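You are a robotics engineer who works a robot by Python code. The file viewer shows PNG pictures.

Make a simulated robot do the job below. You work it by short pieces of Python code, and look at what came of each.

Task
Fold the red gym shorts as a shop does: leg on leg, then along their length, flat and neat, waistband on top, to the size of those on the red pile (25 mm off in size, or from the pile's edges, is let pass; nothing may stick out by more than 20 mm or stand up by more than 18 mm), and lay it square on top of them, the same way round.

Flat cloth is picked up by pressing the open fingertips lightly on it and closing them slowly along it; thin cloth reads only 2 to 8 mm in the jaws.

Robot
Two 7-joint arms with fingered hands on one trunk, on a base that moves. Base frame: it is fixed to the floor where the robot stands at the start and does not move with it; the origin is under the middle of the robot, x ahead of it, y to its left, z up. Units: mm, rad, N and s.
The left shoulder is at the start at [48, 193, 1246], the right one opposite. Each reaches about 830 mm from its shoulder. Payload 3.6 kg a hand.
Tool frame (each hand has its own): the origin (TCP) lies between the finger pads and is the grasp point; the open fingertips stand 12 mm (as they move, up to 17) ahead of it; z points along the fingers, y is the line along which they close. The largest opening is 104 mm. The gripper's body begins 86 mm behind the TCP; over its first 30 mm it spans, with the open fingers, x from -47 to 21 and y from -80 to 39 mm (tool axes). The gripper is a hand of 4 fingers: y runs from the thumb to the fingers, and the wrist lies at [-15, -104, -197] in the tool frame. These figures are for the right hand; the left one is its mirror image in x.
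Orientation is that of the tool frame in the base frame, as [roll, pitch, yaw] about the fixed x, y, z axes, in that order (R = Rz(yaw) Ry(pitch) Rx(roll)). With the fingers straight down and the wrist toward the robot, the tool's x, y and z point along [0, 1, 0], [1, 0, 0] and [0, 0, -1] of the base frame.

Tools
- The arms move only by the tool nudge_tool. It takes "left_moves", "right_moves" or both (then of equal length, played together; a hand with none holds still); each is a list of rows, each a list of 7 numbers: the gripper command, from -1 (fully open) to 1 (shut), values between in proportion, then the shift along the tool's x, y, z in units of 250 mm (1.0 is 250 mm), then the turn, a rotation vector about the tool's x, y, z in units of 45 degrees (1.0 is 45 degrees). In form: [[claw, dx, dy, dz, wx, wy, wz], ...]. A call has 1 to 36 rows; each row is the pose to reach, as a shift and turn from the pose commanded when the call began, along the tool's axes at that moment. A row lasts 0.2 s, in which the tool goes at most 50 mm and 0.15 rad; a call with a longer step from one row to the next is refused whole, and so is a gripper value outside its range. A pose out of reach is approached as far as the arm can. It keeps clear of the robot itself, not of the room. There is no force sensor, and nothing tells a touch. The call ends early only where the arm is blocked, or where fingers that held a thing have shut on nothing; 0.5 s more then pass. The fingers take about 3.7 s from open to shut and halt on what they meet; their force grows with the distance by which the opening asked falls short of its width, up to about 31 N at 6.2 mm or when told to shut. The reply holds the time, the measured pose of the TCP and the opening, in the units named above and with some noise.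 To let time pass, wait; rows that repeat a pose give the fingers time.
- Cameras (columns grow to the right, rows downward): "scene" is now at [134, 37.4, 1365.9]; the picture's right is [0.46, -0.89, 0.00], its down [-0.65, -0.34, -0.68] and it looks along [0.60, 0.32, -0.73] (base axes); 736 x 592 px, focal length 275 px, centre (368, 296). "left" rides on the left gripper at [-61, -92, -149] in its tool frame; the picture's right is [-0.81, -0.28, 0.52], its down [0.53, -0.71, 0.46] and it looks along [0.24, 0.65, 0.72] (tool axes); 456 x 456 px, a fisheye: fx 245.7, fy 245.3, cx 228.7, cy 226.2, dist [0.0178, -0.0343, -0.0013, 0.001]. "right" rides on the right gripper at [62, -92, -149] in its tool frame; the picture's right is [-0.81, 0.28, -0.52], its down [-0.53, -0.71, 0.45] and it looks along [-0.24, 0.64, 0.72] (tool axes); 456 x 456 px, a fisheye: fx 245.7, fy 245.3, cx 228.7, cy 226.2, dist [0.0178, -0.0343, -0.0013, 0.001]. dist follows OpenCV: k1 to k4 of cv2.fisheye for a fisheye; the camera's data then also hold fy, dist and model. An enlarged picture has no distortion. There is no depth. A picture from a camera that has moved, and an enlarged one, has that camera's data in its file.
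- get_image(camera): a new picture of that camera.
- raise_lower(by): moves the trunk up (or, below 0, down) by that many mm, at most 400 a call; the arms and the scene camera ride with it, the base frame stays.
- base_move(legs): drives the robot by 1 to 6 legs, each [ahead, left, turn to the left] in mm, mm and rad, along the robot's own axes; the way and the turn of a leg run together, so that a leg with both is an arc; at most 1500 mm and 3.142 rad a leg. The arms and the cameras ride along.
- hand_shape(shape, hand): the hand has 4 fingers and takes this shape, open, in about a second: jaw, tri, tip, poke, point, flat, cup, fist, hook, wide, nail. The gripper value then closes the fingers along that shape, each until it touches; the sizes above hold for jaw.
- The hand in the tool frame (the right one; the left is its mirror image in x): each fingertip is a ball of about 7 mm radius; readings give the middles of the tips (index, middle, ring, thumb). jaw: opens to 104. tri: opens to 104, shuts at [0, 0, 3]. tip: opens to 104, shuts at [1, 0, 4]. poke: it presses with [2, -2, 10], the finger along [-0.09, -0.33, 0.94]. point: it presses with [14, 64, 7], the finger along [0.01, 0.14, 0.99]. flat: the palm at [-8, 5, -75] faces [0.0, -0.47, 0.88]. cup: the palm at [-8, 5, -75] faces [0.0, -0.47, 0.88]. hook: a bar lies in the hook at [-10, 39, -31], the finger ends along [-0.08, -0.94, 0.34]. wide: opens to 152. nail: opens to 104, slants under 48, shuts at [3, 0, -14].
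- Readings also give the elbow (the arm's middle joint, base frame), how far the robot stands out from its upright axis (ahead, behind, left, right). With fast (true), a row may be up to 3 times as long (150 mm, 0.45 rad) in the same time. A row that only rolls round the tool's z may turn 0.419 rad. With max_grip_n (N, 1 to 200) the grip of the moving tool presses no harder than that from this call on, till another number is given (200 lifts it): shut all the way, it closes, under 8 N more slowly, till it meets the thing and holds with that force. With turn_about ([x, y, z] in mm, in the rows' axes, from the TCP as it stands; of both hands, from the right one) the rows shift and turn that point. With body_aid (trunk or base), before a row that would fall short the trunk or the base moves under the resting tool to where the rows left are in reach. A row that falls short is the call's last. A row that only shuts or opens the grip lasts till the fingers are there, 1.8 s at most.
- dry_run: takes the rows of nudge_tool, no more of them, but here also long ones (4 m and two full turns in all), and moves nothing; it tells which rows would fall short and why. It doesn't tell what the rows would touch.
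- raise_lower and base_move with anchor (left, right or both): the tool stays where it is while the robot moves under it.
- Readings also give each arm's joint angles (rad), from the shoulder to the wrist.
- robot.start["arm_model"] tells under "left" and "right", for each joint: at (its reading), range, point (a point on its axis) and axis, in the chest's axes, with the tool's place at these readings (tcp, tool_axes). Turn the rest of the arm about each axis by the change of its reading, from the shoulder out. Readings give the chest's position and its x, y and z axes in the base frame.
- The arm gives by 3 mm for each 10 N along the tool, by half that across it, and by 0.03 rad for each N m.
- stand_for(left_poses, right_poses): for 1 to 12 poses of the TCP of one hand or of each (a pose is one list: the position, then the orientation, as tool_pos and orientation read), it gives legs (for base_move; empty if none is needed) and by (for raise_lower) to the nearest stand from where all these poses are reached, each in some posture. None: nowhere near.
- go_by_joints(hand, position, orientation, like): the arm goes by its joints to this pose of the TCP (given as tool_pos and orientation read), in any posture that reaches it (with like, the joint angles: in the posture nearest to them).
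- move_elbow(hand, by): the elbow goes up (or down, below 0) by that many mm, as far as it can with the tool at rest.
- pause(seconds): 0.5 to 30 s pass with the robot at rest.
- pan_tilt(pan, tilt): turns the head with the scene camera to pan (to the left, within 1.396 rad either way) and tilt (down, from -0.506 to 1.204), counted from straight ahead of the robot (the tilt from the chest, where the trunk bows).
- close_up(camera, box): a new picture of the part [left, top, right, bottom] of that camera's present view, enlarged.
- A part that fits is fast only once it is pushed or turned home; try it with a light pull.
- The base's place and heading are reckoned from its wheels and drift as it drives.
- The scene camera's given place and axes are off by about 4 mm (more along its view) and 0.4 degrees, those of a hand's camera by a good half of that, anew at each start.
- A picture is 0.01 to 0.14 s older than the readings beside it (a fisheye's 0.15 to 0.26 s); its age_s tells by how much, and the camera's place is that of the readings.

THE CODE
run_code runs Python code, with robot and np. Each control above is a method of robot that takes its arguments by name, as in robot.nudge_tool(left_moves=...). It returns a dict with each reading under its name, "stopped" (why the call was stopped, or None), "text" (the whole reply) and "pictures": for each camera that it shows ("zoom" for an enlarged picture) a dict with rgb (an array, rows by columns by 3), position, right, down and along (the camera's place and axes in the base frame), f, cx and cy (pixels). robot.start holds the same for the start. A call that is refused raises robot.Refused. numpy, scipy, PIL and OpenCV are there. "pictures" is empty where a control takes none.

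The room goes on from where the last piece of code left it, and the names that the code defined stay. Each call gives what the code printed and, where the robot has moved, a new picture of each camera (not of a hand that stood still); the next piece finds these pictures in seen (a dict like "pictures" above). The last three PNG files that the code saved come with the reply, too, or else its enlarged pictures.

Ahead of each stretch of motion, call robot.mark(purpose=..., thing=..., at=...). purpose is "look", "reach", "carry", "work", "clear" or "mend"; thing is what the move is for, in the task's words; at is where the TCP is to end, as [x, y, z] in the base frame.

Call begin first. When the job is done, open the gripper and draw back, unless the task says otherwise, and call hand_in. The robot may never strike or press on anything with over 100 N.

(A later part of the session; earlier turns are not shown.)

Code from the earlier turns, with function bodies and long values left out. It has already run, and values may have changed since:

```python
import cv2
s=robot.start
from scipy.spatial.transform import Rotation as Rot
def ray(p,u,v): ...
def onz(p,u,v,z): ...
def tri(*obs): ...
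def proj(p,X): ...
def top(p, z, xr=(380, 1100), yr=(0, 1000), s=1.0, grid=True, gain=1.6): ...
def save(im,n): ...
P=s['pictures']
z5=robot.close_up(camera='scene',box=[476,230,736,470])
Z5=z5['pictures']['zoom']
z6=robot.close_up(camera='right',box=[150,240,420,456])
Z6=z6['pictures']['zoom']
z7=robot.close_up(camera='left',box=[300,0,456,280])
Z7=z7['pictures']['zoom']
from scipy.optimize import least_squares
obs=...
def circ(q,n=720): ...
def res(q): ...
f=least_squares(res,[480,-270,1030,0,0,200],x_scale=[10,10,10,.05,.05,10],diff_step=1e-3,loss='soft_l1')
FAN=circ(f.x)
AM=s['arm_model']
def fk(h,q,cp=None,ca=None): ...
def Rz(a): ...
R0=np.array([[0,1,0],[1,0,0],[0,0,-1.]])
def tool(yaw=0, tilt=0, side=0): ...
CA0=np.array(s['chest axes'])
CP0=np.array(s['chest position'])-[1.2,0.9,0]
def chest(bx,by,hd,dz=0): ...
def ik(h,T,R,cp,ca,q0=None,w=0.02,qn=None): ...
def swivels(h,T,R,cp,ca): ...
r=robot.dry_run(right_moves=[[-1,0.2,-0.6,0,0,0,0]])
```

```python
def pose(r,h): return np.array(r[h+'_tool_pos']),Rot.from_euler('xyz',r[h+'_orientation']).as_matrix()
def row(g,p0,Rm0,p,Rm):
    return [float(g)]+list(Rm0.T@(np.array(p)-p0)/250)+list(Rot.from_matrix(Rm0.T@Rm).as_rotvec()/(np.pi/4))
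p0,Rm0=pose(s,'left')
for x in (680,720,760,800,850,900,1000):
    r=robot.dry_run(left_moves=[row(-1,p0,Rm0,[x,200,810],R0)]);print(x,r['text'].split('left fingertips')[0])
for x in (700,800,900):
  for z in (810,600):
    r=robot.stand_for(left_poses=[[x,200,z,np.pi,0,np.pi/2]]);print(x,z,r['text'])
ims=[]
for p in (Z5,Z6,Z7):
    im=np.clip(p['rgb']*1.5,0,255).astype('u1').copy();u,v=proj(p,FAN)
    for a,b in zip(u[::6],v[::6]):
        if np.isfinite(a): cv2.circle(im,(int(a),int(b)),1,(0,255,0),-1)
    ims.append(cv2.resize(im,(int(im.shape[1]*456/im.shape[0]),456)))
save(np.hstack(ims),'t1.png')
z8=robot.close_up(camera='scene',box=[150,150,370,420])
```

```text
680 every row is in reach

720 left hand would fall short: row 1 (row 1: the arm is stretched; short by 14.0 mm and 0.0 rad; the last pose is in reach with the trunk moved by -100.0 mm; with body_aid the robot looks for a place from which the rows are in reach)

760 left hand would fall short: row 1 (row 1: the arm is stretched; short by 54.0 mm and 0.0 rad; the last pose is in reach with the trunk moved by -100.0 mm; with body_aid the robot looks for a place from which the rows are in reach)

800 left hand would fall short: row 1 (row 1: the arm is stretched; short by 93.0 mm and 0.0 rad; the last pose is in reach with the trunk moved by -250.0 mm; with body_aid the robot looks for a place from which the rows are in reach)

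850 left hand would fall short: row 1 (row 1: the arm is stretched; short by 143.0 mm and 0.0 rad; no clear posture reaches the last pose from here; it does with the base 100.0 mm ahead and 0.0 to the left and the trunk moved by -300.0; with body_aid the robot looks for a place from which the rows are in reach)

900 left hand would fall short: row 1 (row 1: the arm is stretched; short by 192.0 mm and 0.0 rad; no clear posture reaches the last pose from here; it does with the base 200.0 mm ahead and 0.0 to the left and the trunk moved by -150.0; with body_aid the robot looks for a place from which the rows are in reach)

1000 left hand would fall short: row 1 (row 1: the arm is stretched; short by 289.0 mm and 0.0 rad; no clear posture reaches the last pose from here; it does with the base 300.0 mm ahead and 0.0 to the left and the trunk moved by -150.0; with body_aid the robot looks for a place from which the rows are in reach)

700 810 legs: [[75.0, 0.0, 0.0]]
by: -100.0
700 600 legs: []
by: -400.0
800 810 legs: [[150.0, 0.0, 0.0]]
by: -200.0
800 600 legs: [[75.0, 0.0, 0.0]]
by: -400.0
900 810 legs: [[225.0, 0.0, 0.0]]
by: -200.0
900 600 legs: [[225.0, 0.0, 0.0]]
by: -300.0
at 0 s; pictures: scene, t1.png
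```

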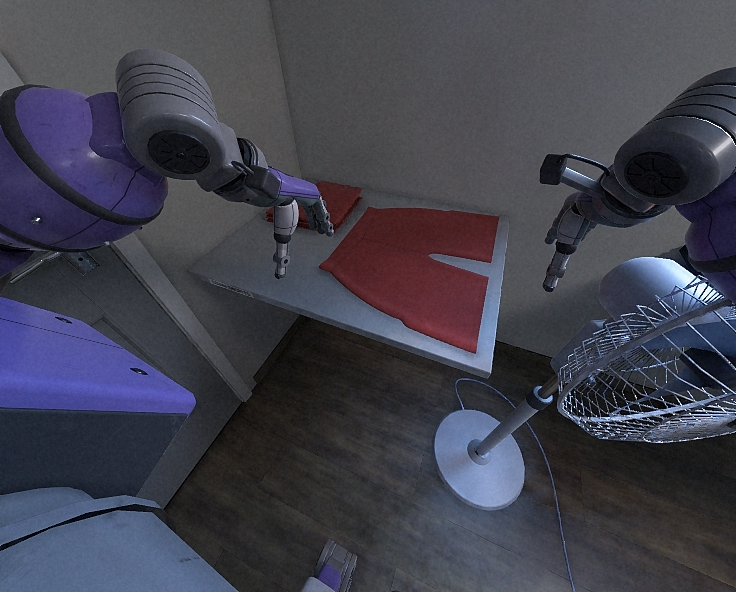

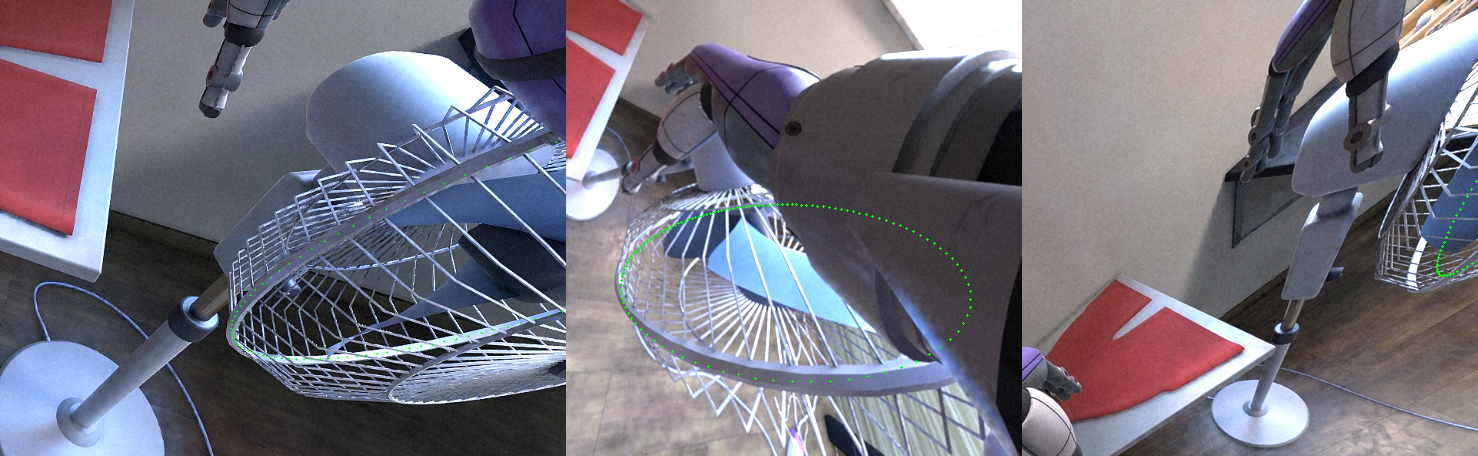

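```python
obs=[(Z5,[(300,430),(306,410),(340,378),(400,337),(470,293),(550,250),(630,212),(715,178),(320,456),(380,467),(470,460),(600,438),(720,408)]),
     (Z6,[(52,280),(62,312),(100,347),(150,368),(200,378),(280,380),(375,371),(57,240)]),
     (Z7,[(403,238),(392,257),(392,275)])]
best=None
for yaw in (0,0.3,0.6):
  for x0 in (450,520):
    f=least_squares(res,[x0,-300,1030,yaw,0,210],x_scale=[10,10,10,.05,.05,10],diff_step=2e-3,loss='soft_l1');print(f.x.round(2),round(f.cost,1))
    if best is None or f.cost<best.cost: best=f
FAN=circ(best.x);print(np.round(best.fun),FAN.min(0),FAN.max(0),FAN[FAN[:,1].argmax()])
ims=[]
for p in (Z5,Z6,Z7):
    im=np.clip(p['rgb']*1.5,0,255).astype('u1').copy();u,v=proj(p,FAN)
    for a,b in zip(u[::6],v[::6]):
        if np.isfinite(a): cv2.circle(im,(int(a),int(b)),1,(0,255,0),-1)
    ims.append(cv2.resize(im,(int(im.shape[1]*456/im.shape[0]),456)))
save(np.hstack(ims),'t1.png')
Z8=z8['pictures']['zoom'];save(np.clip(Z8['rgb']*2.2,0,255).astype('u1'),'t2.png')
```

```text
code6:13: RuntimeWarning: All-NaN slice encountered
  for (a,b) in pts: r.append(np.nanmin(np.hypot(u-a,v-b)))
[ 4.8911e+02 -2.6628e+02  1.0299e+03  5.2000e-01  1.0000e-02  1.6528e+02] 182.8
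[ 4.97520e+02 -2.75260e+02  1.02892e+03  5.50000e-01  0.00000e+00
  1.75530e+02] 129.4
[ 5.05160e+02 -2.83600e+02  1.02348e+03  5.60000e-01  1.00000e-02
  1.86350e+02] 99.4
[ 5.07870e+02 -2.86330e+02  1.02496e+03  5.70000e-01  1.00000e-02
  1.89330e+02] 85.8
[ 4.96960e+02 -2.75480e+02  1.02355e+03  5.40000e-01  2.00000e-02
  1.76200e+02] 139.8
[ 5.21850e+02 -3.00040e+02  1.02609e+03  5.90000e-01 -0.00000e+00
  2.04830e+02] 55.2
[ 2.  2.  1.  3.  1.  1.  2.  1.  5.  3.  2.  2.  4.  4.  5.  6.  4.  1.
  5.  3. 12.  0.  4.  2.] [ 407.56650289 -470.02352584  821.26249022] [ 636.13465353 -130.05644066 1230.92238358] [ 407.56759709 -130.05644066 1026.98741846]
at 0 s; pictures: t1.png, t2.png
```

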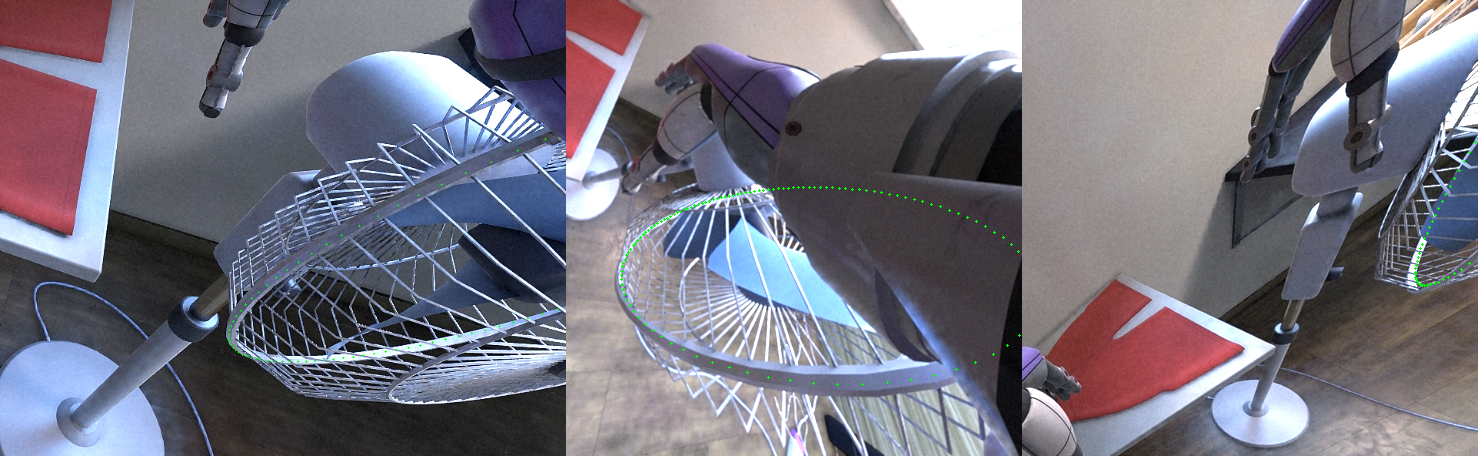

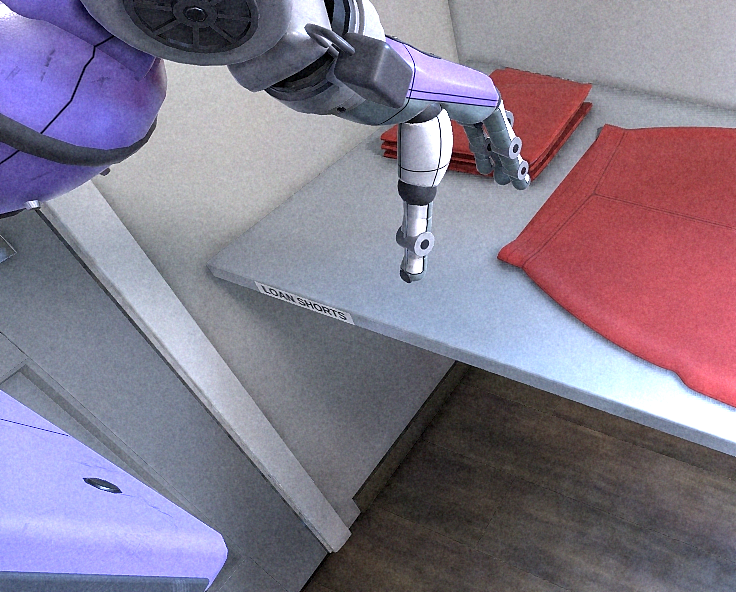

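```python
TH=0.087;O=np.array([510,-68,0.]);RT_=Rz(TH)
def W(u,v,z): return O+RT_@np.array([u,v,z],float)
def U(p): return (RT_.T@(np.asarray(p,float)-O)).round(1)
for n,(a,b,z) in dict(sk1=(470,368,0),sk2=(360,513,0),frame=(335,552,0),door=(303,591,0),tabFL=(208,264,800),tabBL=(465,64,800),tabL=(330,165,800)).items():
    print(n,U(onz(Z8,a,b,z)))
def onv(p,a,b,v):
    o,d=ray(p,a,b);o=U(o);d=RT_.T@d;return (o+d*(v-o[1])/d[1]).round()
print('thing',onv(Z8,105,172,900),'plate',onv(P['scene'],85,262,925),'lever',onv(P['scene'],40,262,870),onv(P['scene'],0,285,870))
print('fan',U(FAN[(FAN@RT_[:,1]).argmax()]))
z9=robot.close_up(camera='scene',box=[0,190,180,330]);Z9=z9['pictures']['zoom'];save(np.clip(Z9['rgb']*2.2,0,255).astype('u1'),'t2.png')
save(np.clip(cv2.resize(P['left']['rgb'],None,fx=2,fy=2,interpolation=cv2.INTER_CUBIC)*1.8,0,255).astype('u1'),'t1.png')
```

```text
sk1 [481.5 912.6   0. ]
sk2 [  1.2 923.2   0. ]
frame [-97.  915.9   0. ]
door [-192.8  923.2    0. ]
tabFL [  3.7 894.7 800. ]
tabBL [686.4 898.1 800. ]
tabL [269.3 904.1 800. ]
thing [-36. 900. 972.] plate [-167.  925.  956.] lever [-234.  870. 1026.] [-298.  870. 1023.]
fan [-107.4  -52.9 1027. ]
at 0 s; pictures: t2.png, t1.png
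```

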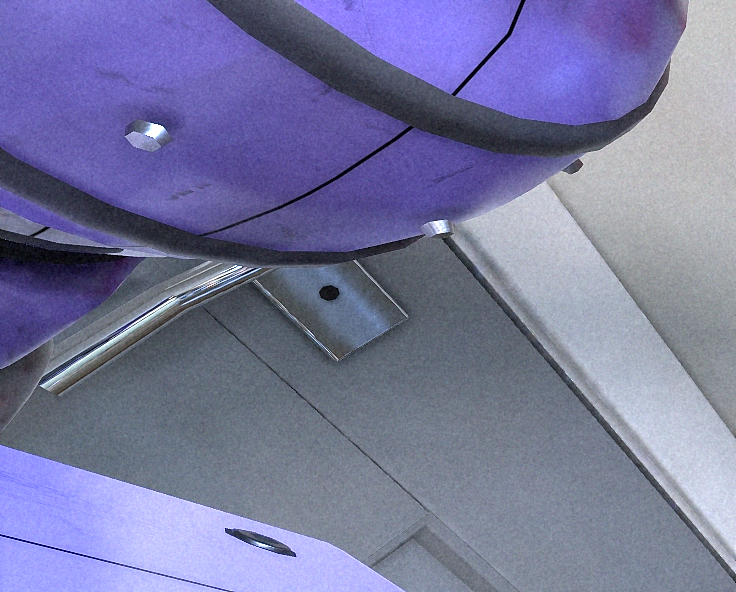

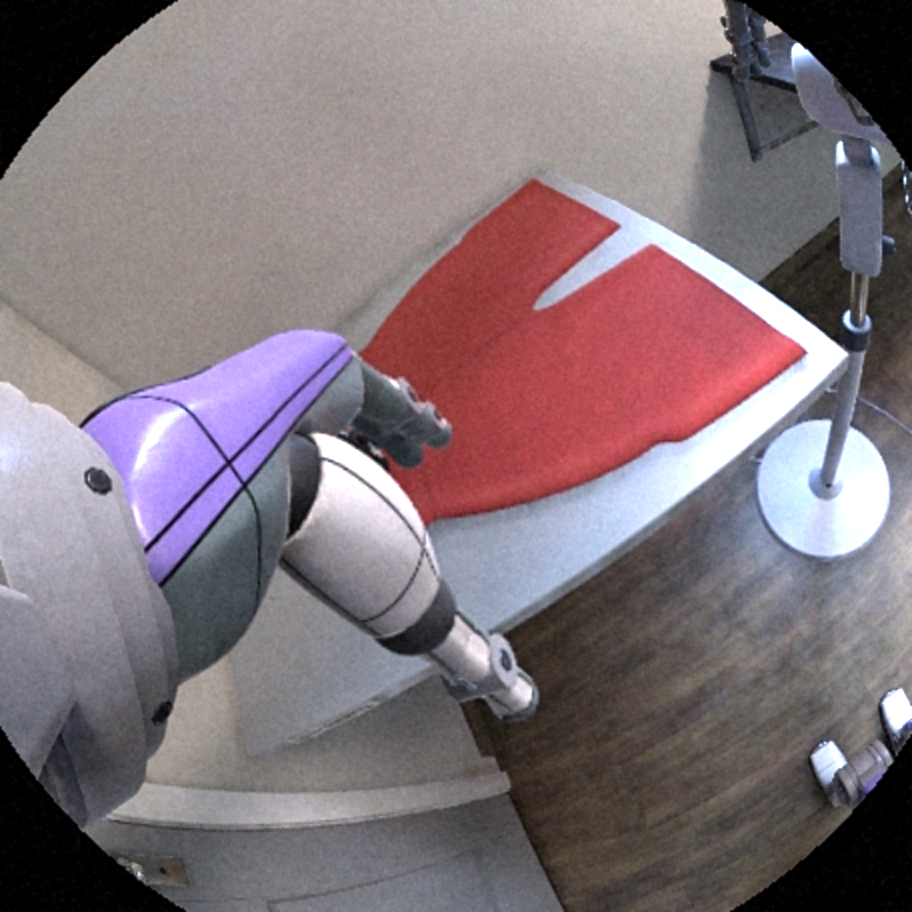

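```python
def chestT(u,v,hd=0,dz=0):
    b=W(u,v,0);return chest(b[0],b[1],TH+hd,dz)
def follow(h,path,q0,qn=None,w=0.02):
    q=np.array(q0);rg=np.array(AM[h]['range'])
    for st,T,R in path:
        cp,ca=chestT(*st);q,e,pp=ik(h,W(*T),R,cp,ca,q,w=w,qn=qn)
        d=min(np.linalg.norm(FAN-(pp[3]*(1-a)+pp[5]*a),axis=1).min() for a in np.linspace(0,1,6))
        print(h[0],st,T,'e',round(e),'el',U(pp[3]).round(),'fan',round(d),'q',q.round(2),'m',round(np.minimum(q-rg[:,0],rg[:,1]-q).min(),2))
    return q
qR=np.array(s['right_joint angles']);qL=np.array(s['left_joint angles'])
r0=tuple(U(s['right_tool_pos']).round())
for yw in (0,-0.3):
    Rr=tool(TH+yw)
    path=[((-502,112,-TH),r0,R0),((-460,210,-0.06),r0,R0),((-420,310,-0.03),r0,R0),((-380,400,0),r0,R0),((-380,400,0),(65,75,950),Rr),((-380,400,0),(65,75,810),Rr),((-380,400,0),(-125,75,850),Rr),((-380,400,0),(-60,75,1000),Rr),((-380,400,0),(70,75,1085),Rr),((-180,400,0),(270,75,1085),Rr),((-180,400,0),(400,75,980),Rr),((-180,400,0),(470,75,820),Rr)]
    follow('right',path,qR);print()
follow('right',path[4:],[0.5,0.8,-0.5,1.7,0.7,-0.9,0.4]);print()
Rl=tool(TH)
path=[((-502,112,-TH),(120,470,1000),Rl),((-380,400,0),(120,470,1000),Rl),((-380,400,0),(185,490,810),Rl),((-380,400,0),(-5,490,850),Rl),((-380,400,0),(70,490,950),Rl),((-180,400,0),(270,490,950),Rl),((-180,400,0),(350,490,820),Rl)]
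follow('left',path,qL)
```

```text
r (-502, 112, -0.087) (np.float64(42.0), np.float64(9.0), np.float64(1089.0)) e 0 el [-202. -232. 1188.] fan 83 q [ 1.68  0.49 -1.13  1.8  -2.33  1.67 -2.05] m 0.34
r (-460, 210, -0.06) (np.float64(42.0), np.float64(9.0), np.float64(1089.0)) e 0 el [-222. -215. 1180.] fan 88 q [ 1.56  0.84 -0.98  2.04 -2.23  1.64 -2.14] m 0.37
r (-420, 310, -0.03) (np.float64(42.0), np.float64(9.0), np.float64(1089.0)) e 0 el [-270. -171. 1183.] fan 107 q [ 1.25  1.19 -0.64  2.15 -2.1   1.51 -2.32] m 0.36
r (-380, 400, 0) (np.float64(42.0), np.float64(9.0), np.float64(1089.0)) e 0 el [-283.  -72. 1113.] fan 112 q [ 0.52  1.08  0.32  2.14 -2.09  1.66 -2.72] m 0.28
r (-380, 400, 0) (65, 75, 950) e 0 el [-295.  -32. 1047.] fan 95 q [ 0.4   0.87  0.03  2.13 -2.42  1.39 -2.74] m 0.26
r (-380, 400, 0) (65, 75, 810) e 0 el [-324.    4. 1007.] fan 102 q [ 0.27  0.72 -0.1   1.86 -2.62  1.03 -2.84] m 0.17
r (-380, 400, 0) (-125, 75, 850) e 0 el [-518.   34. 1060.] fan 167 q [-0.53  0.55  0.43  2.42 -2.58  0.97 -2.96] m 0.05
r (-380, 400, 0) (-60, 75, 1000) e 15 el [-354.   21.  995.] fan 149 q [ 0.17  0.58  0.59  2.48 -2.27  1.8  -2.97] m 0.03
r (-380, 400, 0) (70, 75, 1085) e 0 el [-209.  -16. 1064.] fan 95 q [ 0.82  0.78  0.11  2.16 -2.3   1.88 -2.79] m 0.12
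r (-180, 400, 0) (270, 75, 1085) e 0 el [  -9.  -16. 1064.] fan 105 q [ 0.82  0.78  0.11  2.16 -2.3   1.88 -2.79] m 0.12
r (-180, 400, 0) (400, 75, 980) e 0 el [  36.   29. 1052.] fan 165 q [ 0.96  0.62 -0.18  1.61 -2.53  1.46 -2.97] m 0.03
r (-180, 400, 0) (470, 75, 820) e 0 el [  84.   50. 1082.] fan 217 q [ 1.2   0.59 -0.83  0.88 -2.29  0.76 -2.97] m 0.03

r (-502, 112, -0.087) (np.float64(42.0), np.float64(9.0), np.float64(1089.0)) e 0 el [-202. -232. 1188.] fan 83 q [ 1.68  0.49 -1.13  1.8  -2.33  1.67 -2.05] m 0.34
r (-460, 210, -0.06) (np.float64(42.0), np.float64(9.0), np.float64(1089.0)) e 0 el [-222. -215. 1180.] fan 88 q [ 1.56  0.84 -0.98  2.04 -2.23  1.64 -2.14] m 0.37
r (-420, 310, -0.03) (np.float64(42.0), np.float64(9.0), np.float64(1089.0)) e 0 el [-270. -171. 1183.] fan 107 q [ 1.25  1.19 -0.64  2.15 -2.1   1.51 -2.32] m 0.36
r (-380, 400, 0) (np.float64(42.0), np.float64(9.0), np.float64(1089.0)) e 0 el [-283.  -72. 1113.] fan 112 q [ 0.52  1.08  0.32  2.14 -2.09  1.66 -2.72] m 0.28
r (-380, 400, 0) (65, 75, 950) e 0 el [-282.  -36. 1054.] fan 109 q [ 0.46  0.9  -0.11  2.18 -2.61  1.51 -2.35] m 0.25
r (-380, 400, 0) (65, 75, 810) e 0 el [-298.  -32. 1045.] fan 102 q [ 0.39  0.9  -0.42  1.9  -2.83  1.09 -2.18] m 0.03
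r (-380, 400, 0) (-125, 75, 850) e 31 el [-403.  -97. 1210.] fan 154 q [ 2.09  1.86 -2.54  2.45 -2.83  0.89 -1.78] m 0.03
r (-380, 400, 0) (-60, 75, 1000) e 29 el [-371.  -91. 1156.] fan 154 q [ 2.85  1.93 -2.54  2.48 -2.23  1.4  -2.18] m 0.03
r (-380, 400, 0) (70, 75, 1085) e 0 el [-257.  -92. 1301.] fan 175 q [ 2.77  1.34 -2.38  2.21 -2.02  1.22 -1.92] m 0.19
r (-180, 400, 0) (270, 75, 1085) e 0 el [ -57.  -92. 1301.] fan 109 q [ 2.77  1.34 -2.38  2.21 -2.02  1.22 -1.92] m 0.19
r (-180, 400, 0) (400, 75, 980) e 0 el [  64.  -31. 1300.] fan 191 q [ 2.28  0.93 -2.32  1.65 -2.08  0.81 -1.82] m 0.25
r (-180, 400, 0) (470, 75, 820) e 0 el [ 136.   56. 1189.] fan 268 q [ 1.78  0.57 -2.26  0.94 -1.98  0.46 -1.9 ] m 0.3

r (-380, 400, 0) (65, 75, 950) e 0 el [-280.  -54. 1080.] fan 105 q [ 0.49  1.01 -0.2   2.18  0.57 -1.45  0.89] m 0.34
r (-380, 400, 0) (65, 75, 810) e 0 el [-305.  -21. 1032.] fan 107 q [ 0.35  0.85 -0.34  1.9   0.3  -1.11  0.89] m 0.61
r (-380, 400, 0) (-125, 75, 850) e 0 el [-314. -106. 1241.] fan 179 q [ 0.07  1.64 -0.83  2.48 -0.18 -1.05  1.98] m 0.04
r (-380, 400, 0) (-60, 75, 1000) e 29 el [-246.   -7. 1458.] fan 164 q [ 0.07  2.43 -0.45  2.48  0.36 -0.48  2.25] m 0.03
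r (-380, 400, 0) (70, 75, 1085) e 0 el [-233.   26. 1482.] fan 230 q [ 0.06  2.54 -0.1   2.21  1.17 -0.46  1.66] m 0.03
r (-180, 400, 0) (270, 75, 1085) e 0 el [ -33.   26. 1482.] fan 297 q [ 0.06  2.54 -0.1   2.21  1.17 -0.46  1.66] m 0.03
r (-180, 400, 0) (400, 75, 980) e 0 el [  92.   28. 1372.] fan 283 q [-0.6   2.51  0.29  1.65  1.15 -0.47  1.6 ] m 0.06
r (-180, 400, 0) (470, 75, 820) e 39 el [ 133.   41. 1247.] fan 266 q [-1.12  2.54  0.53  1.23  0.86 -0.35  1.76] m 0.03

l (-502, 112, -0.087) (120, 470, 1000) e 0 el [-260.  523. 1119.] fan 565 q [ 1.11  0.91 -0.43  1.42  0.87 -1.27  0.22] m 0.74
l (-380, 400, 0) (120, 470, 1000) e 0 el [ -96.  733. 1098.] fan 569 q [ 1.31  0.55 -1.01  2.02  0.56 -1.7   1.08] m 0.31
l (-380, 400, 0) (185, 490, 810) e 0 el [-122.  708. 1046.] fan 589 q [ 1.12  0.47 -1.14  1.46  0.34 -1.11  1.01] m 0.87
l (-380, 400, 0) (-5, 490, 850) e 0 el [-202.  779. 1032.] fan 558 q [ 0.86  0.73 -1.2   2.25  0.11 -1.52  1.29] m 0.26
l (-380, 400, 0) (70, 490, 950) e 0 el [-141.  762. 1066.] fan 572 q [ 1.11  0.65 -1.01  2.19  0.43 -1.66  1.13] m 0.32
l (-180, 400, 0) (270, 490, 950) e 0 el [  59.  762. 1066.] fan 629 q [ 1.11  0.65 -1.01  2.19  0.43 -1.66  1.13] m 0.32
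l (-180, 400, 0) (350, 490, 820) e 0 el [  59.  725. 1038.] fan 660 q [ 1.05  0.52 -1.11  1.65  0.29 -1.21  1.05] m 0.8
at 0 s; pictures: none, as the robot has not moved
```

```python
fq=best.x;Nf=np.array([np.cos(fq[3]),np.sin(fq[3]),0])
CAGE=np.vstack([circ(np.r_[fq[:3]+Nf*d,fq[3],0,r],72) for d,r in [(0,210),(-35,195),(-55,150),(-65,80),(35,200),(55,150),(100,65),(160,60)]])
def clr(pp):
    pts=[pp[3]*(1-a)+pp[5]*a for a in np.linspace(0,1,7)]+[pp[3]*(1-a)+pp[1]*a for a in (.25,.5,.75)]
    rad=list(np.linspace(72,45,7))+[70,70,70]
    return min(np.linalg.norm(CAGE-p,axis=1).min()-r for p,r in zip(pts,rad))
def follow(h,path,q0,qn=None,w=0.02,n=3,show=True):
    q=np.array(q0);rg=np.array(AM[h]['range']);prev=None
    for st,T,R in path:
        c=1e9
        for a in (np.linspace(0,1,n+1)[1:] if prev else [1]):
            if prev:
                st_=np.array(prev[0])*(1-a)+np.array(st)*a;T_=np.array(prev[1])*(1-a)+np.array(T)*a
                R_=prev[2]@Rot.from_rotvec(Rot.from_matrix(prev[2].T@R).as_rotvec()*a).as_matrix()
            else: st_,T_,R_=st,T,R
            cp,ca=chestT(*st_);q,e,pp=ik(h,W(*T_),R_,cp,ca,q,w=w,qn=qn);c=min(c,clr(pp))
        prev=(st,T,R)
        if show: print(h[0],st,np.round(T),'e',round(e),'el',U(pp[3]).round(),'fan',round(c),'q',q.round(2),'m',round(np.minimum(q-rg[:,0],rg[:,1]-q).min(),2))
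    return q
S0=(-502,112,-TH)
follow('right',[(S0,r0,R0),((-490,220,-.06),r0,R0),((-480,330,-.03),r0,R0),((-470,430,0),r0,R0)],qR);print()
r1=(-80,60,1050)
follow('right',[(S0,r0,R0),(S0,r1,R0),((-490,220,-.06),r1,R0),((-480,330,-.03),r1,R0),((-470,430,0),r1,R0)],qR);print()
follow('right',[(S0,r0,R0),(S0,r1,R0),((-490,220,-.06),(-70,170,1050),R0),((-480,330,-.03),(-60,280,1050),R0),((-470,430,0),(-50,380,1050),R0)],qR);print()
```

```text
r (-502, 112, -0.087) [  42.    9. 1089.] e 0 el [-202. -232. 1188.] fan 9 q [ 1.68  0.49 -1.13  1.8  -2.33  1.67 -2.05] m 0.34
r (-490, 220, -0.06) [  42.    9. 1089.] e 0 el [-244. -201. 1190.] fan 15 q [ 1.61  0.82 -1.03  1.91 -2.22  1.56 -2.2 ] m 0.45
r (-480, 330, -0.03) [  42.    9. 1089.] e 0 el [-300. -142. 1204.] fan 43 q [ 1.53  1.14 -0.95  1.89 -2.07  1.38 -2.42] m 0.58
r (-470, 430, 0) [  42.    9. 1089.] e 0 el [-338.  -64. 1224.] fan 73 q [ 1.47  1.37 -0.92  1.75 -1.9   1.2  -2.69] m 0.31

r (-502, 112, -0.087) [  42.    9. 1089.] e 0 el [-202. -232. 1188.] fan 9 q [ 1.68  0.49 -1.13  1.8  -2.33  1.67 -2.05] m 0.34
r (-502, 112, -0.087) [ -80   60 1050] e 0 el [-205. -219. 1153.] fan 17 q [ 1.56  0.45 -1.21  2.22 -2.41  1.92 -1.69] m 0.09
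r (-490, 220, -0.06) [ -80   60 1050] e 0 el [-265. -212. 1166.] fan 40 q [ 1.48  0.88 -1.08  2.41 -2.31  1.75 -1.83] m 0.11
r (-480, 330, -0.03) [ -80   60 1050] e 0 el [-367. -166. 1199.] fan 91 q [ 1.17  1.34 -0.75  2.42 -2.18  1.42 -2.08] m 0.09
r (-470, 430, 0) [ -80   60 1050] e 0 el [-442.  -73. 1292.] fan 143 q [ 1.12  1.79 -0.86  2.3  -1.98  0.92 -2.3 ] m 0.22

r (-502, 112, -0.087) [  42.    9. 1089.] e 0 el [-202. -232. 1188.] fan 9 q [ 1.68  0.49 -1.13  1.8  -2.33  1.67 -2.05] m 0.34
r (-502, 112, -0.087) [ -80   60 1050] e 0 el [-205. -219. 1153.] fan 17 q [ 1.56  0.45 -1.21  2.22 -2.41  1.92 -1.69] m 0.09
r (-490, 220, -0.06) [ -70  170 1050] e 0 el [-187. -109. 1152.] fan 0 q [ 1.56  0.47 -1.2   2.25 -2.4   1.94 -1.67] m 0.07
r (-480, 330, -0.03) [ -60  280 1050] e 0 el [-1.720e+02  1.000e+00  1.152e+03] fan 2 q [ 1.55  0.5  -1.19  2.27 -2.4   1.95 -1.66] m 0.06
r (-470, 430, 0) [ -50  380 1050] e 0 el [-157.  101. 1152.] fan 53 q [ 1.54  0.53 -1.18  2.29 -2.4   1.96 -1.64] m 0.05
at 0 s; pictures: none, as the robot has not moved
```

```python
from scipy.interpolate import PchipInterpolator
from scipy.spatial.transform import Slerp
cmd={h:pose(s,h) for h in('left','right')};grip={'left':-1.,'right':-1.};last=s
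def sync(r,hs=('left','right')):
    for h in hs: cmd[h]=pose(r,h)
def rep(r):
    global last;last=r
    if r.get('stopped'): print('STOPPED',r['stopped'])
    if 'short' in r['text']: print(r['text'])
    b=r['robot x, y, heading'];print('t',r['clock'],'base',U([b[0],b[1],0])[:2],round(b[2]-TH,3),'chest',r['chest position'])
    for h in('left','right'):
        p,Rm=pose(r,h)
        print(h,'tcp',U(p),'d',(p-cmd[h][0]).round(1),'w',r[h+'_grip_width'],'el',U(r[h+'_elbow']).round(),'q',np.round(r[h+'_joint angles'],2),'tipz',[round(t[2],1) for t in r[h+'_fingertips']])
    print('fan clr',round(clr(fk('right',r['right_joint angles'],np.array(r['chest position']),r['chest axes'])[2])))
def plan(left=None,right=None,step=35,rstep=0.11,ease=True,n=None):
    wp={h:[(cmd[h][0],cmd[h][1],grip[h])]+[(W(*p),Rm,g) for p,Rm,g in w] for h,w in(('left',left),('right',right)) if w}
    K=len(next(iter(wp.values())))
    seg=[max(max(np.linalg.norm(w[i+1][0]-w[i][0])/step,Rot.from_matrix(w[i][1].T@w[i+1][1]).magnitude()/rstep,abs(w[i+1][2]-w[i][2])/0.11,1e-3) for w in wp.values()) for i in range(K-1)]
    t=np.r_[0,np.cumsum(seg)]
    N=n or int(np.ceil(t[-1]*(1.18 if ease else 1)))
    a=np.arange(1,N+1)/N
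    if ease: a=a-0.25*np.sin(2*np.pi*a)/(2*np.pi)
    tt=np.clip(a*t[-1],0,t[-1]);out={}
    for h,w in wp.items():
        Pp=PchipInterpolator(t,np.array([RT_.T@x[0] for x in w]))(tt)@RT_.T
        Rs=Slerp(t,Rot.from_matrix(np.array([x[1] for x in w])))(tt).as_matrix()
        G=np.interp(tt,t,[x[2] for x in w])
        out[h+'_moves']=[row(g,cmd[h][0],cmd[h][1],p,Rm) for p,Rm,g in zip(Pp,Rs,G)]
    return out,{h:w[-1] for h,w in wp.items()}
def go(left=None,right=None,dry=False,kw={},**k):
    mv,end=plan(left,right,**k)
    d=robot.dry_run(**mv)
    if dry or 'every row is in reach' not in d['text']:
        print('rows',len(next(iter(mv.values()))),d['text']);return None
    r=robot.nudge_tool(**mv,**kw)
    for h,e in end.items(): cmd[h]=(e[0],e[1]);grip[h]=e[2]
    rep(r)
    if r['stopped']: sync(r)
    return r
robot.mark(purpose='reach',thing='red gym shorts, waistband',at=list(W(140,480,960)))
r=go(left=[((140,480,960),tool(TH),-1)])
L1=r['pictures']['left']
```

```text
t 2.5 base [-500.9  112.8] -0.086 chest [29.2, 0.0, 1253.1]
left tcp [140.3 479.8 959.7] d [ 0.3 -0.1 -0.3] w 103.7 el [-249.  508. 1108.] q [ 1.12  0.84 -0.44  1.25  0.85 -1.16  0.13] tipz [3.0, 3.7, 0.3, 1.7]
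right tcp [  42.1    9.1 1089.1] d [0.1 0.1 0.1] w 103.7 el [-201. -232. 1189.] q [ 1.68  0.49 -1.13  1.8  -2.33  1.67 -2.05] tipz [2.2, 4.5, 0.5, 1.8]
fan clr 9
Traceback (most recent call last):
  File "code13", line 43, in <module>
    L1=r['pictures']['left']
       ~~~~~~~~~~~~~^^^^^^^^
KeyError: 'left'
at 2 s; pictures: scene, left
```

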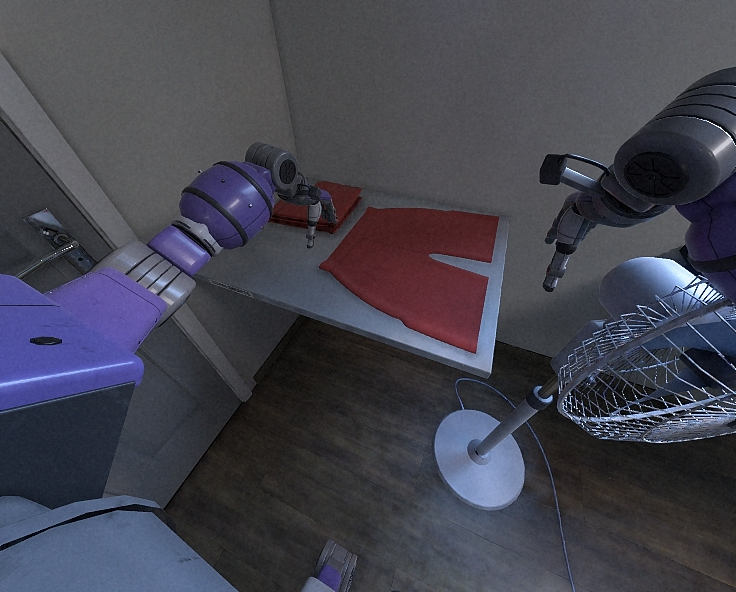

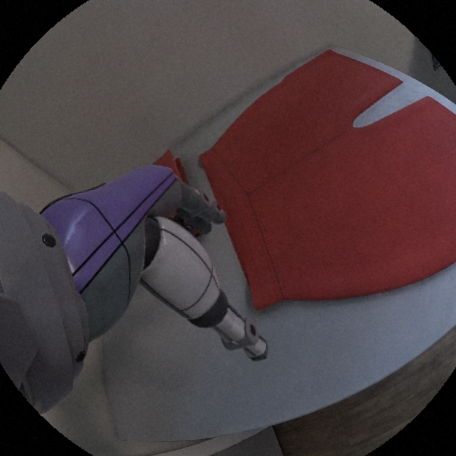

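```python
L1=seen['left'];ZL1=robot.close_up(camera='left',box=[180,130,380,330])['pictures']['zoom']
robot.mark(purpose='reach',thing='red gym shorts',at=list(W(140,480,960)))
r=robot.base_move(legs=[[17,318,0.086]],anchor='both');rep(r);print(r['text'][:300]);sync(r)
r=robot.pan_tilt(pan=0.0,tilt=0.85)
```

```text
t 9.4 base [-471.6  429.5] -0.006 chest [31.0, 319.1, 1253.1]
left tcp [138.5 475.2 959.9] d [-1.1 -4.9 -0.1] w 103.7 el [-171.  673. 1069.] q [ 1.24  0.24 -0.79  1.47  0.34 -1.48  0.73] tipz [3.0, 3.7, 0.3, 1.7]
right tcp [  38.6    4.6 1089.3] d [-3.  -4.7  0.3] w 103.7 el [-342.  -68. 1224.] q [ 1.46  1.36 -0.91  1.74 -1.9   1.21 -2.69] tipz [2.2, 4.5, 0.5, 1.8]
fan clr 90
clock: 9.4
left_tool_pos: [606.7, 417.4, 959.9]
left_orientation: [-3.14, -0.002, 1.656]
left_grip_width: 103.7
left_shape: jaw
left_fingertips: [[-5.9, 58.0, 3.0], [11.0, 59.1, 3.7], [28.3, 59.8, 0.3], [0.4, -59.1, 1.7]]
left_joint angles: [1.241, 0.244, -0.794, 1.471, 0.344, -1.484, 0.733]
left_el
at 11 s; pictures: scene, right, left, 034_zoom.png
```

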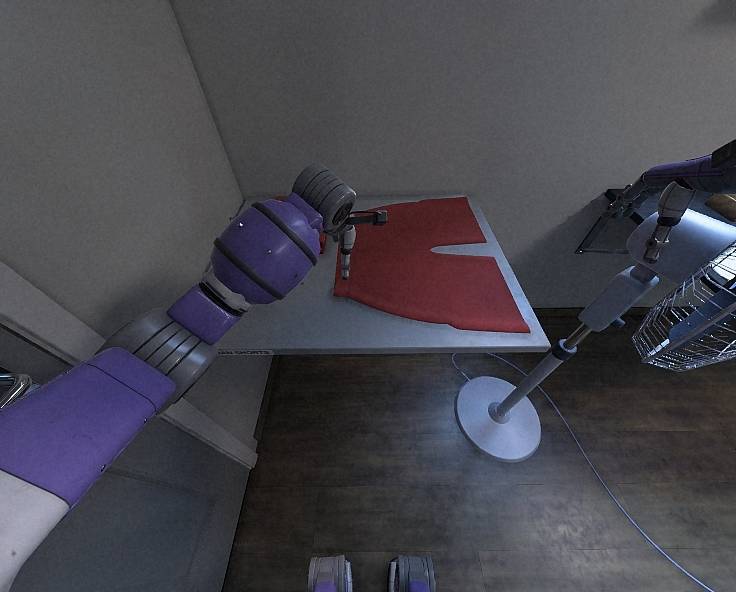

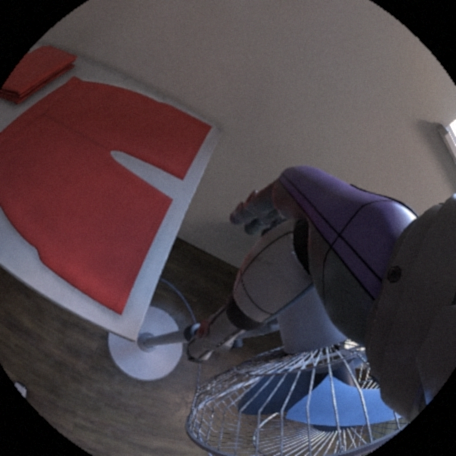

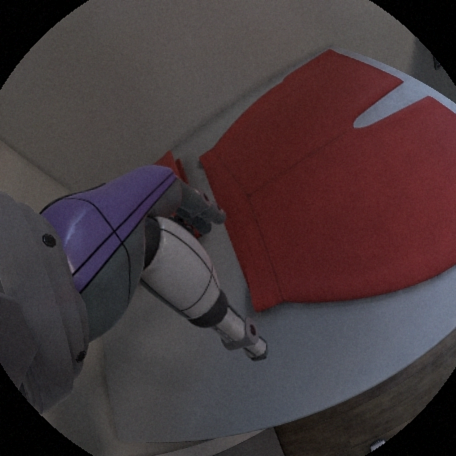

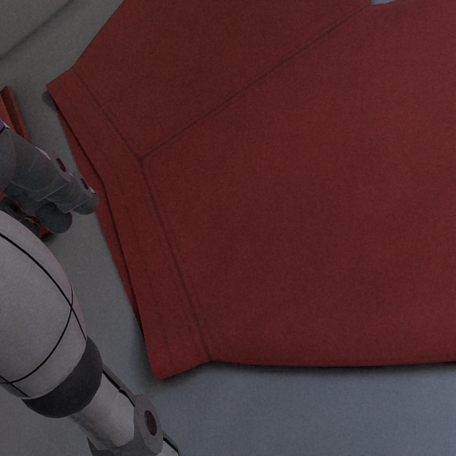

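```python
def topT(p,z,ur=(-50,750),vr=(-50,950),s=1.0,gain=1.6,step=50):
    us=np.arange(ur[1],ur[0],-1/s);vs=np.arange(vr[1],vr[0],-1/s)
    V,Uu=np.meshgrid(vs,us)
    X=np.stack([Uu,V,np.full_like(V,z)],-1)@RT_.T+O
    a,b=proj(p,X)
    im=cv2.remap(p['rgb'],np.nan_to_num(a,nan=-9).astype('f4'),np.nan_to_num(b,nan=-9).astype('f4'),cv2.INTER_CUBIC)
    im=np.clip(im.astype(float)*gain,0,255).astype('u1').copy()
    if step:
        ov=im.copy()
        for x in range(int(np.ceil(ur[0]/step)*step),ur[1],step):
            r_=int(round((ur[1]-x)*s));cv2.line(ov,(0,r_),(im.shape[1],r_),(255,255,0),1)
            for i_ in(im,ov):cv2.putText(i_,str(x),(2,r_-2),0,0.4,(255,255,255))
        for y in range(int(np.ceil(vr[0]/step)*step),vr[1],step):
            c=int(round((vr[1]-y)*s));cv2.line(ov,(c,0),(c,im.shape[0]),(255,255,0),1)
            for i_ in(im,ov):cv2.putText(i_,str(y),(c+2,12),0,0.4,(255,255,255))
        im=cv2.addWeighted(im,0.75,ov,0.25,0)
    return im
def zoom(c,box): return robot.close_up(camera=c,box=box)['pictures']['zoom']
def pic(c): return robot.get_image(camera=c)['pictures'][c]
RA=pic('right');ZRA=zoom('right',[40,200,200,360]);LA=pic('left');SA=zoom('scene',[310,170,570,380])
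robot.mark(purpose='reach',thing='red gym shorts, near hem',at=list(W(70,95,900)))
r=go(right=[((60,70,1020),tool(TH),-1),((70,95,900),tool(TH),-0.5)])
RB=pic('right')
save(topT(SA,800),'t1.png')
```

```text
t 13.0 base [-471.6  429.4] -0.006 chest [30.9, 318.3, 1253.1]
left tcp [138.4 474.7 960. ] d [-0.1 -0.5  0.1] w 103.7 el [-171.  673. 1069.] q [ 1.24  0.24 -0.79  1.47  0.34 -1.48  0.73] tipz [3.0, 3.7, 0.3, 1.7]
right tcp [ 69.9  93.9 899.7] d [ 0.  -1.1 -0.3] w 79.8 el [-297.  -33. 1145.] q [ 1.18  1.1  -1.06  1.67 -2.28  0.89 -2.48] tipz [4.7, 3.4, 0.1, 4.0]
fan clr 47
at 13 s; pictures: scene, right, t1.png
```

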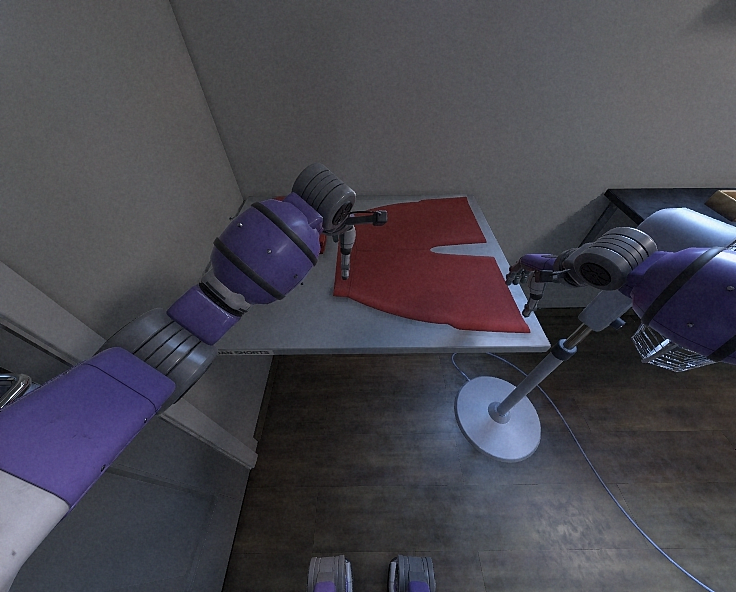

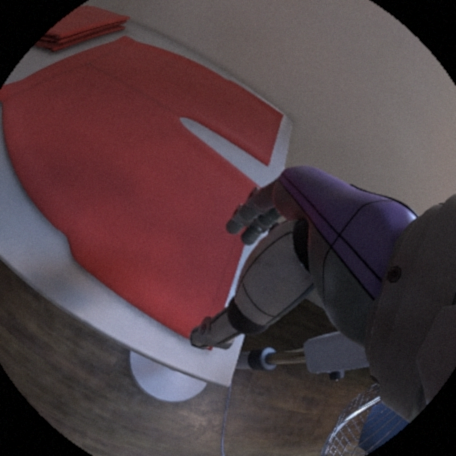

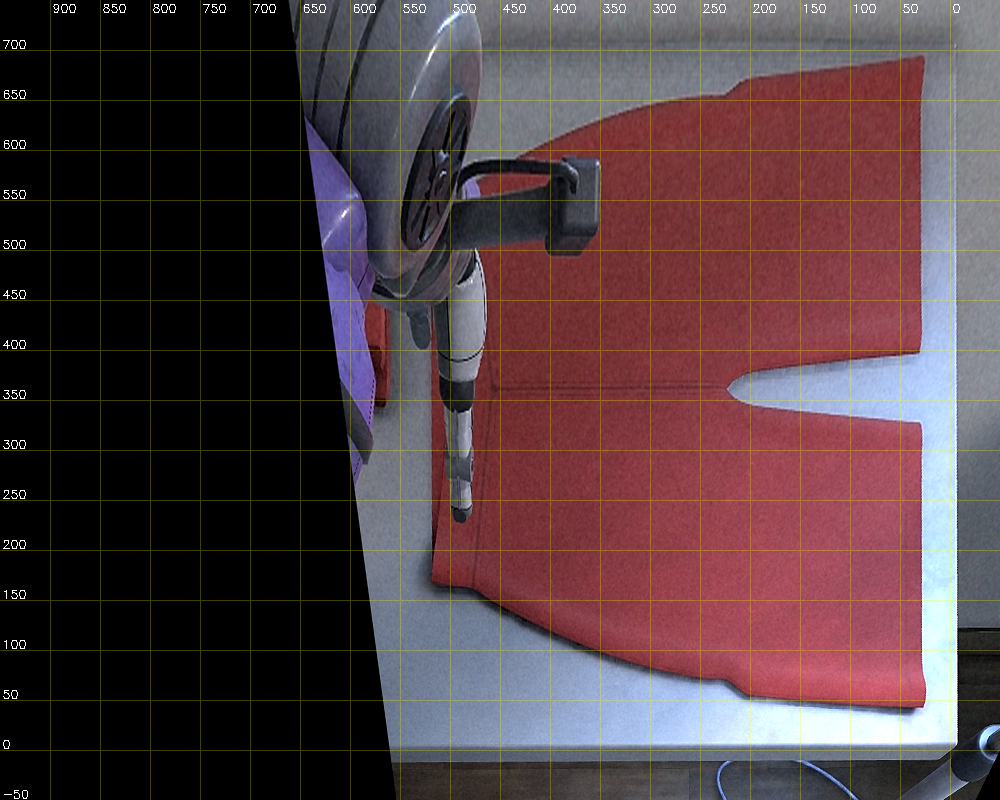

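```python
ZRB=zoom('right',[110,250,280,420]);ZRB2=zoom('right',[20,0,150,110]);ZRB3=zoom('right',[160,90,310,200])
for z in (800,):
    a=[topT(p,z,ur=(-40,160),vr=(-40,260),s=2,step=20) for p in (ZRA,ZRB,RA,SA)]
    save(np.vstack([np.hstack(a[:2]),np.hstack(a[2:])]),'t1.png')
    a=[topT(p,z,ur=(280,480),vr=(-20,280),s=2,step=20) for p in (RA,ZRB3,LA,SA)]
    save(np.vstack([np.hstack(a[:2]),np.hstack(a[2:])]),'t2.png')
save(np.clip(cv2.resize(ZRB2['rgb'],None,fx=2,fy=2,interpolation=cv2.INTER_CUBIC)*1.8,0,255).astype('u1'),'t3.png')
for p in (RA,RB,LA,SA): print(U(p['position']))
```

```text
[ -47.7   74.  1237.6]
[ -22.3  155.5 1048.8]
[  46.4  413.  1108.6]
[-330.9  425.9 1363.8]
at 13 s; pictures: t1.png, t2.png, t3.png
```

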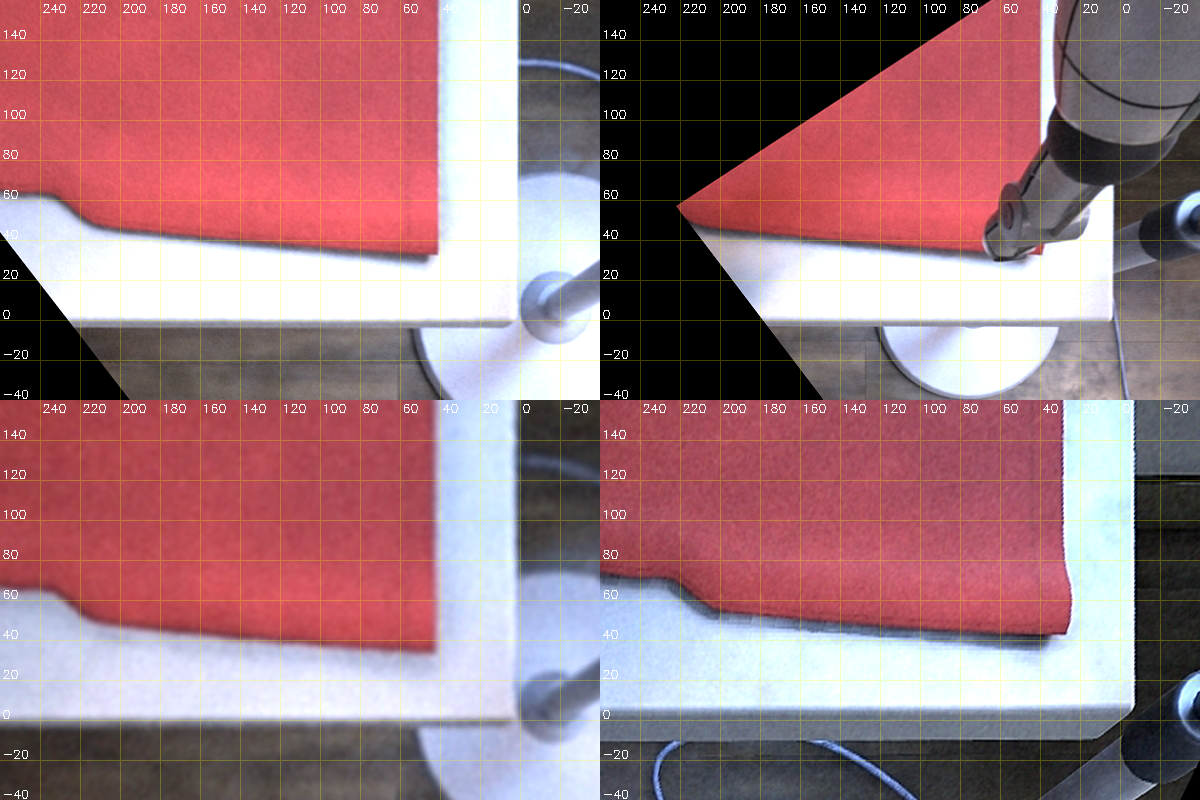

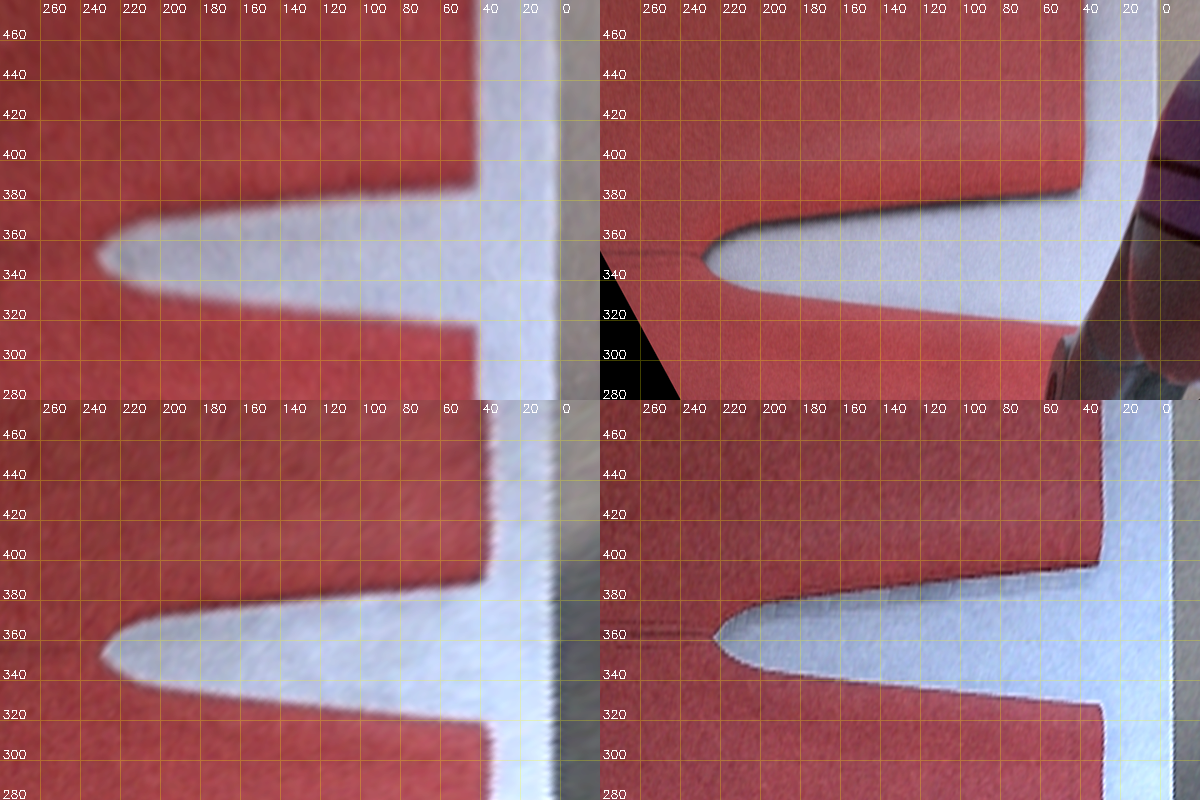

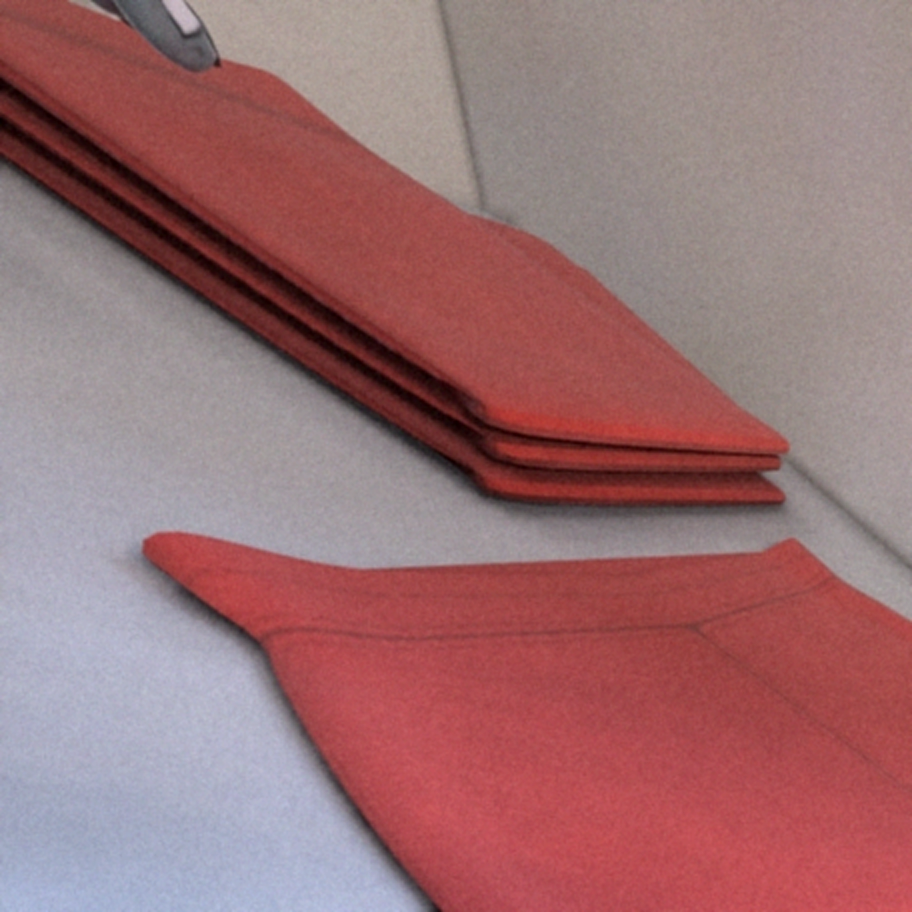

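```python
Rg=tool(TH,0.05)
robot.mark(purpose='reach',thing='red gym shorts, near side seam',at=list(W(178,487,812)))
r=go(left=[((176,486,860),Rg,-0.15),((177,487,819),Rg,-0.1)],right=[((58,92,850),Rg,-0.1),((57,92,819),Rg,-0.1)],step=25)
print(r['left_fingertips'],r['right_fingertips'])
def hz(h):
    return zoom(h,[140,190,320,370] if h=='left' else [136,190,316,370])
def both(n='t1.png',g=1.6):
    a=hz('left');b=hz('right');save(np.clip(cv2.resize(np.hstack([a['rgb'],b['rgb']]),None,fx=1.4,fy=1.4,interpolation=cv2.INTER_CUBIC)*g,0,255).astype('u1'),n);return a,b
both()
sz=zoom('scene',[310,240,570,370]);save(np.clip(sz['rgb']*1.6,0,255).astype('u1'),'t2.png')
```

```text
t 15.8 base [-471.6  429.5] -0.006 chest [31.1, 318.3, 1253.1]
left tcp [176.8 486.  819.2] d [-0.1 -1.   0.2] w 57.0 el [-188.  643. 1042.] q [ 1.14  0.15 -0.83  1.01  0.21 -0.98  0.71] tipz [4.1, 4.0, -0.1, 2.4]
right tcp [ 56.9  91.4 817.8] d [-0.1 -0.6 -1.2] w 56.1 el [-308.  -24. 1114.] q [ 1.01  1.05 -1.09  1.57 -2.5   0.67 -2.36] tipz [3.7, 4.2, -0.1, 2.9]
fan clr 43
[[-6.1, 36.9, 4.1], [11.1, 35.9, 4.0], [27.0, 35.9, -0.1], [0.3, -36.5, 2.4]] [[6.4, 34.9, 3.7], [-11.0, 35.8, 4.2], [-26.8, 36.8, -0.1], [0.1, -36.5, 2.9]]
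at 16 s; pictures: scene, right, left, t1.png, t2.png
```

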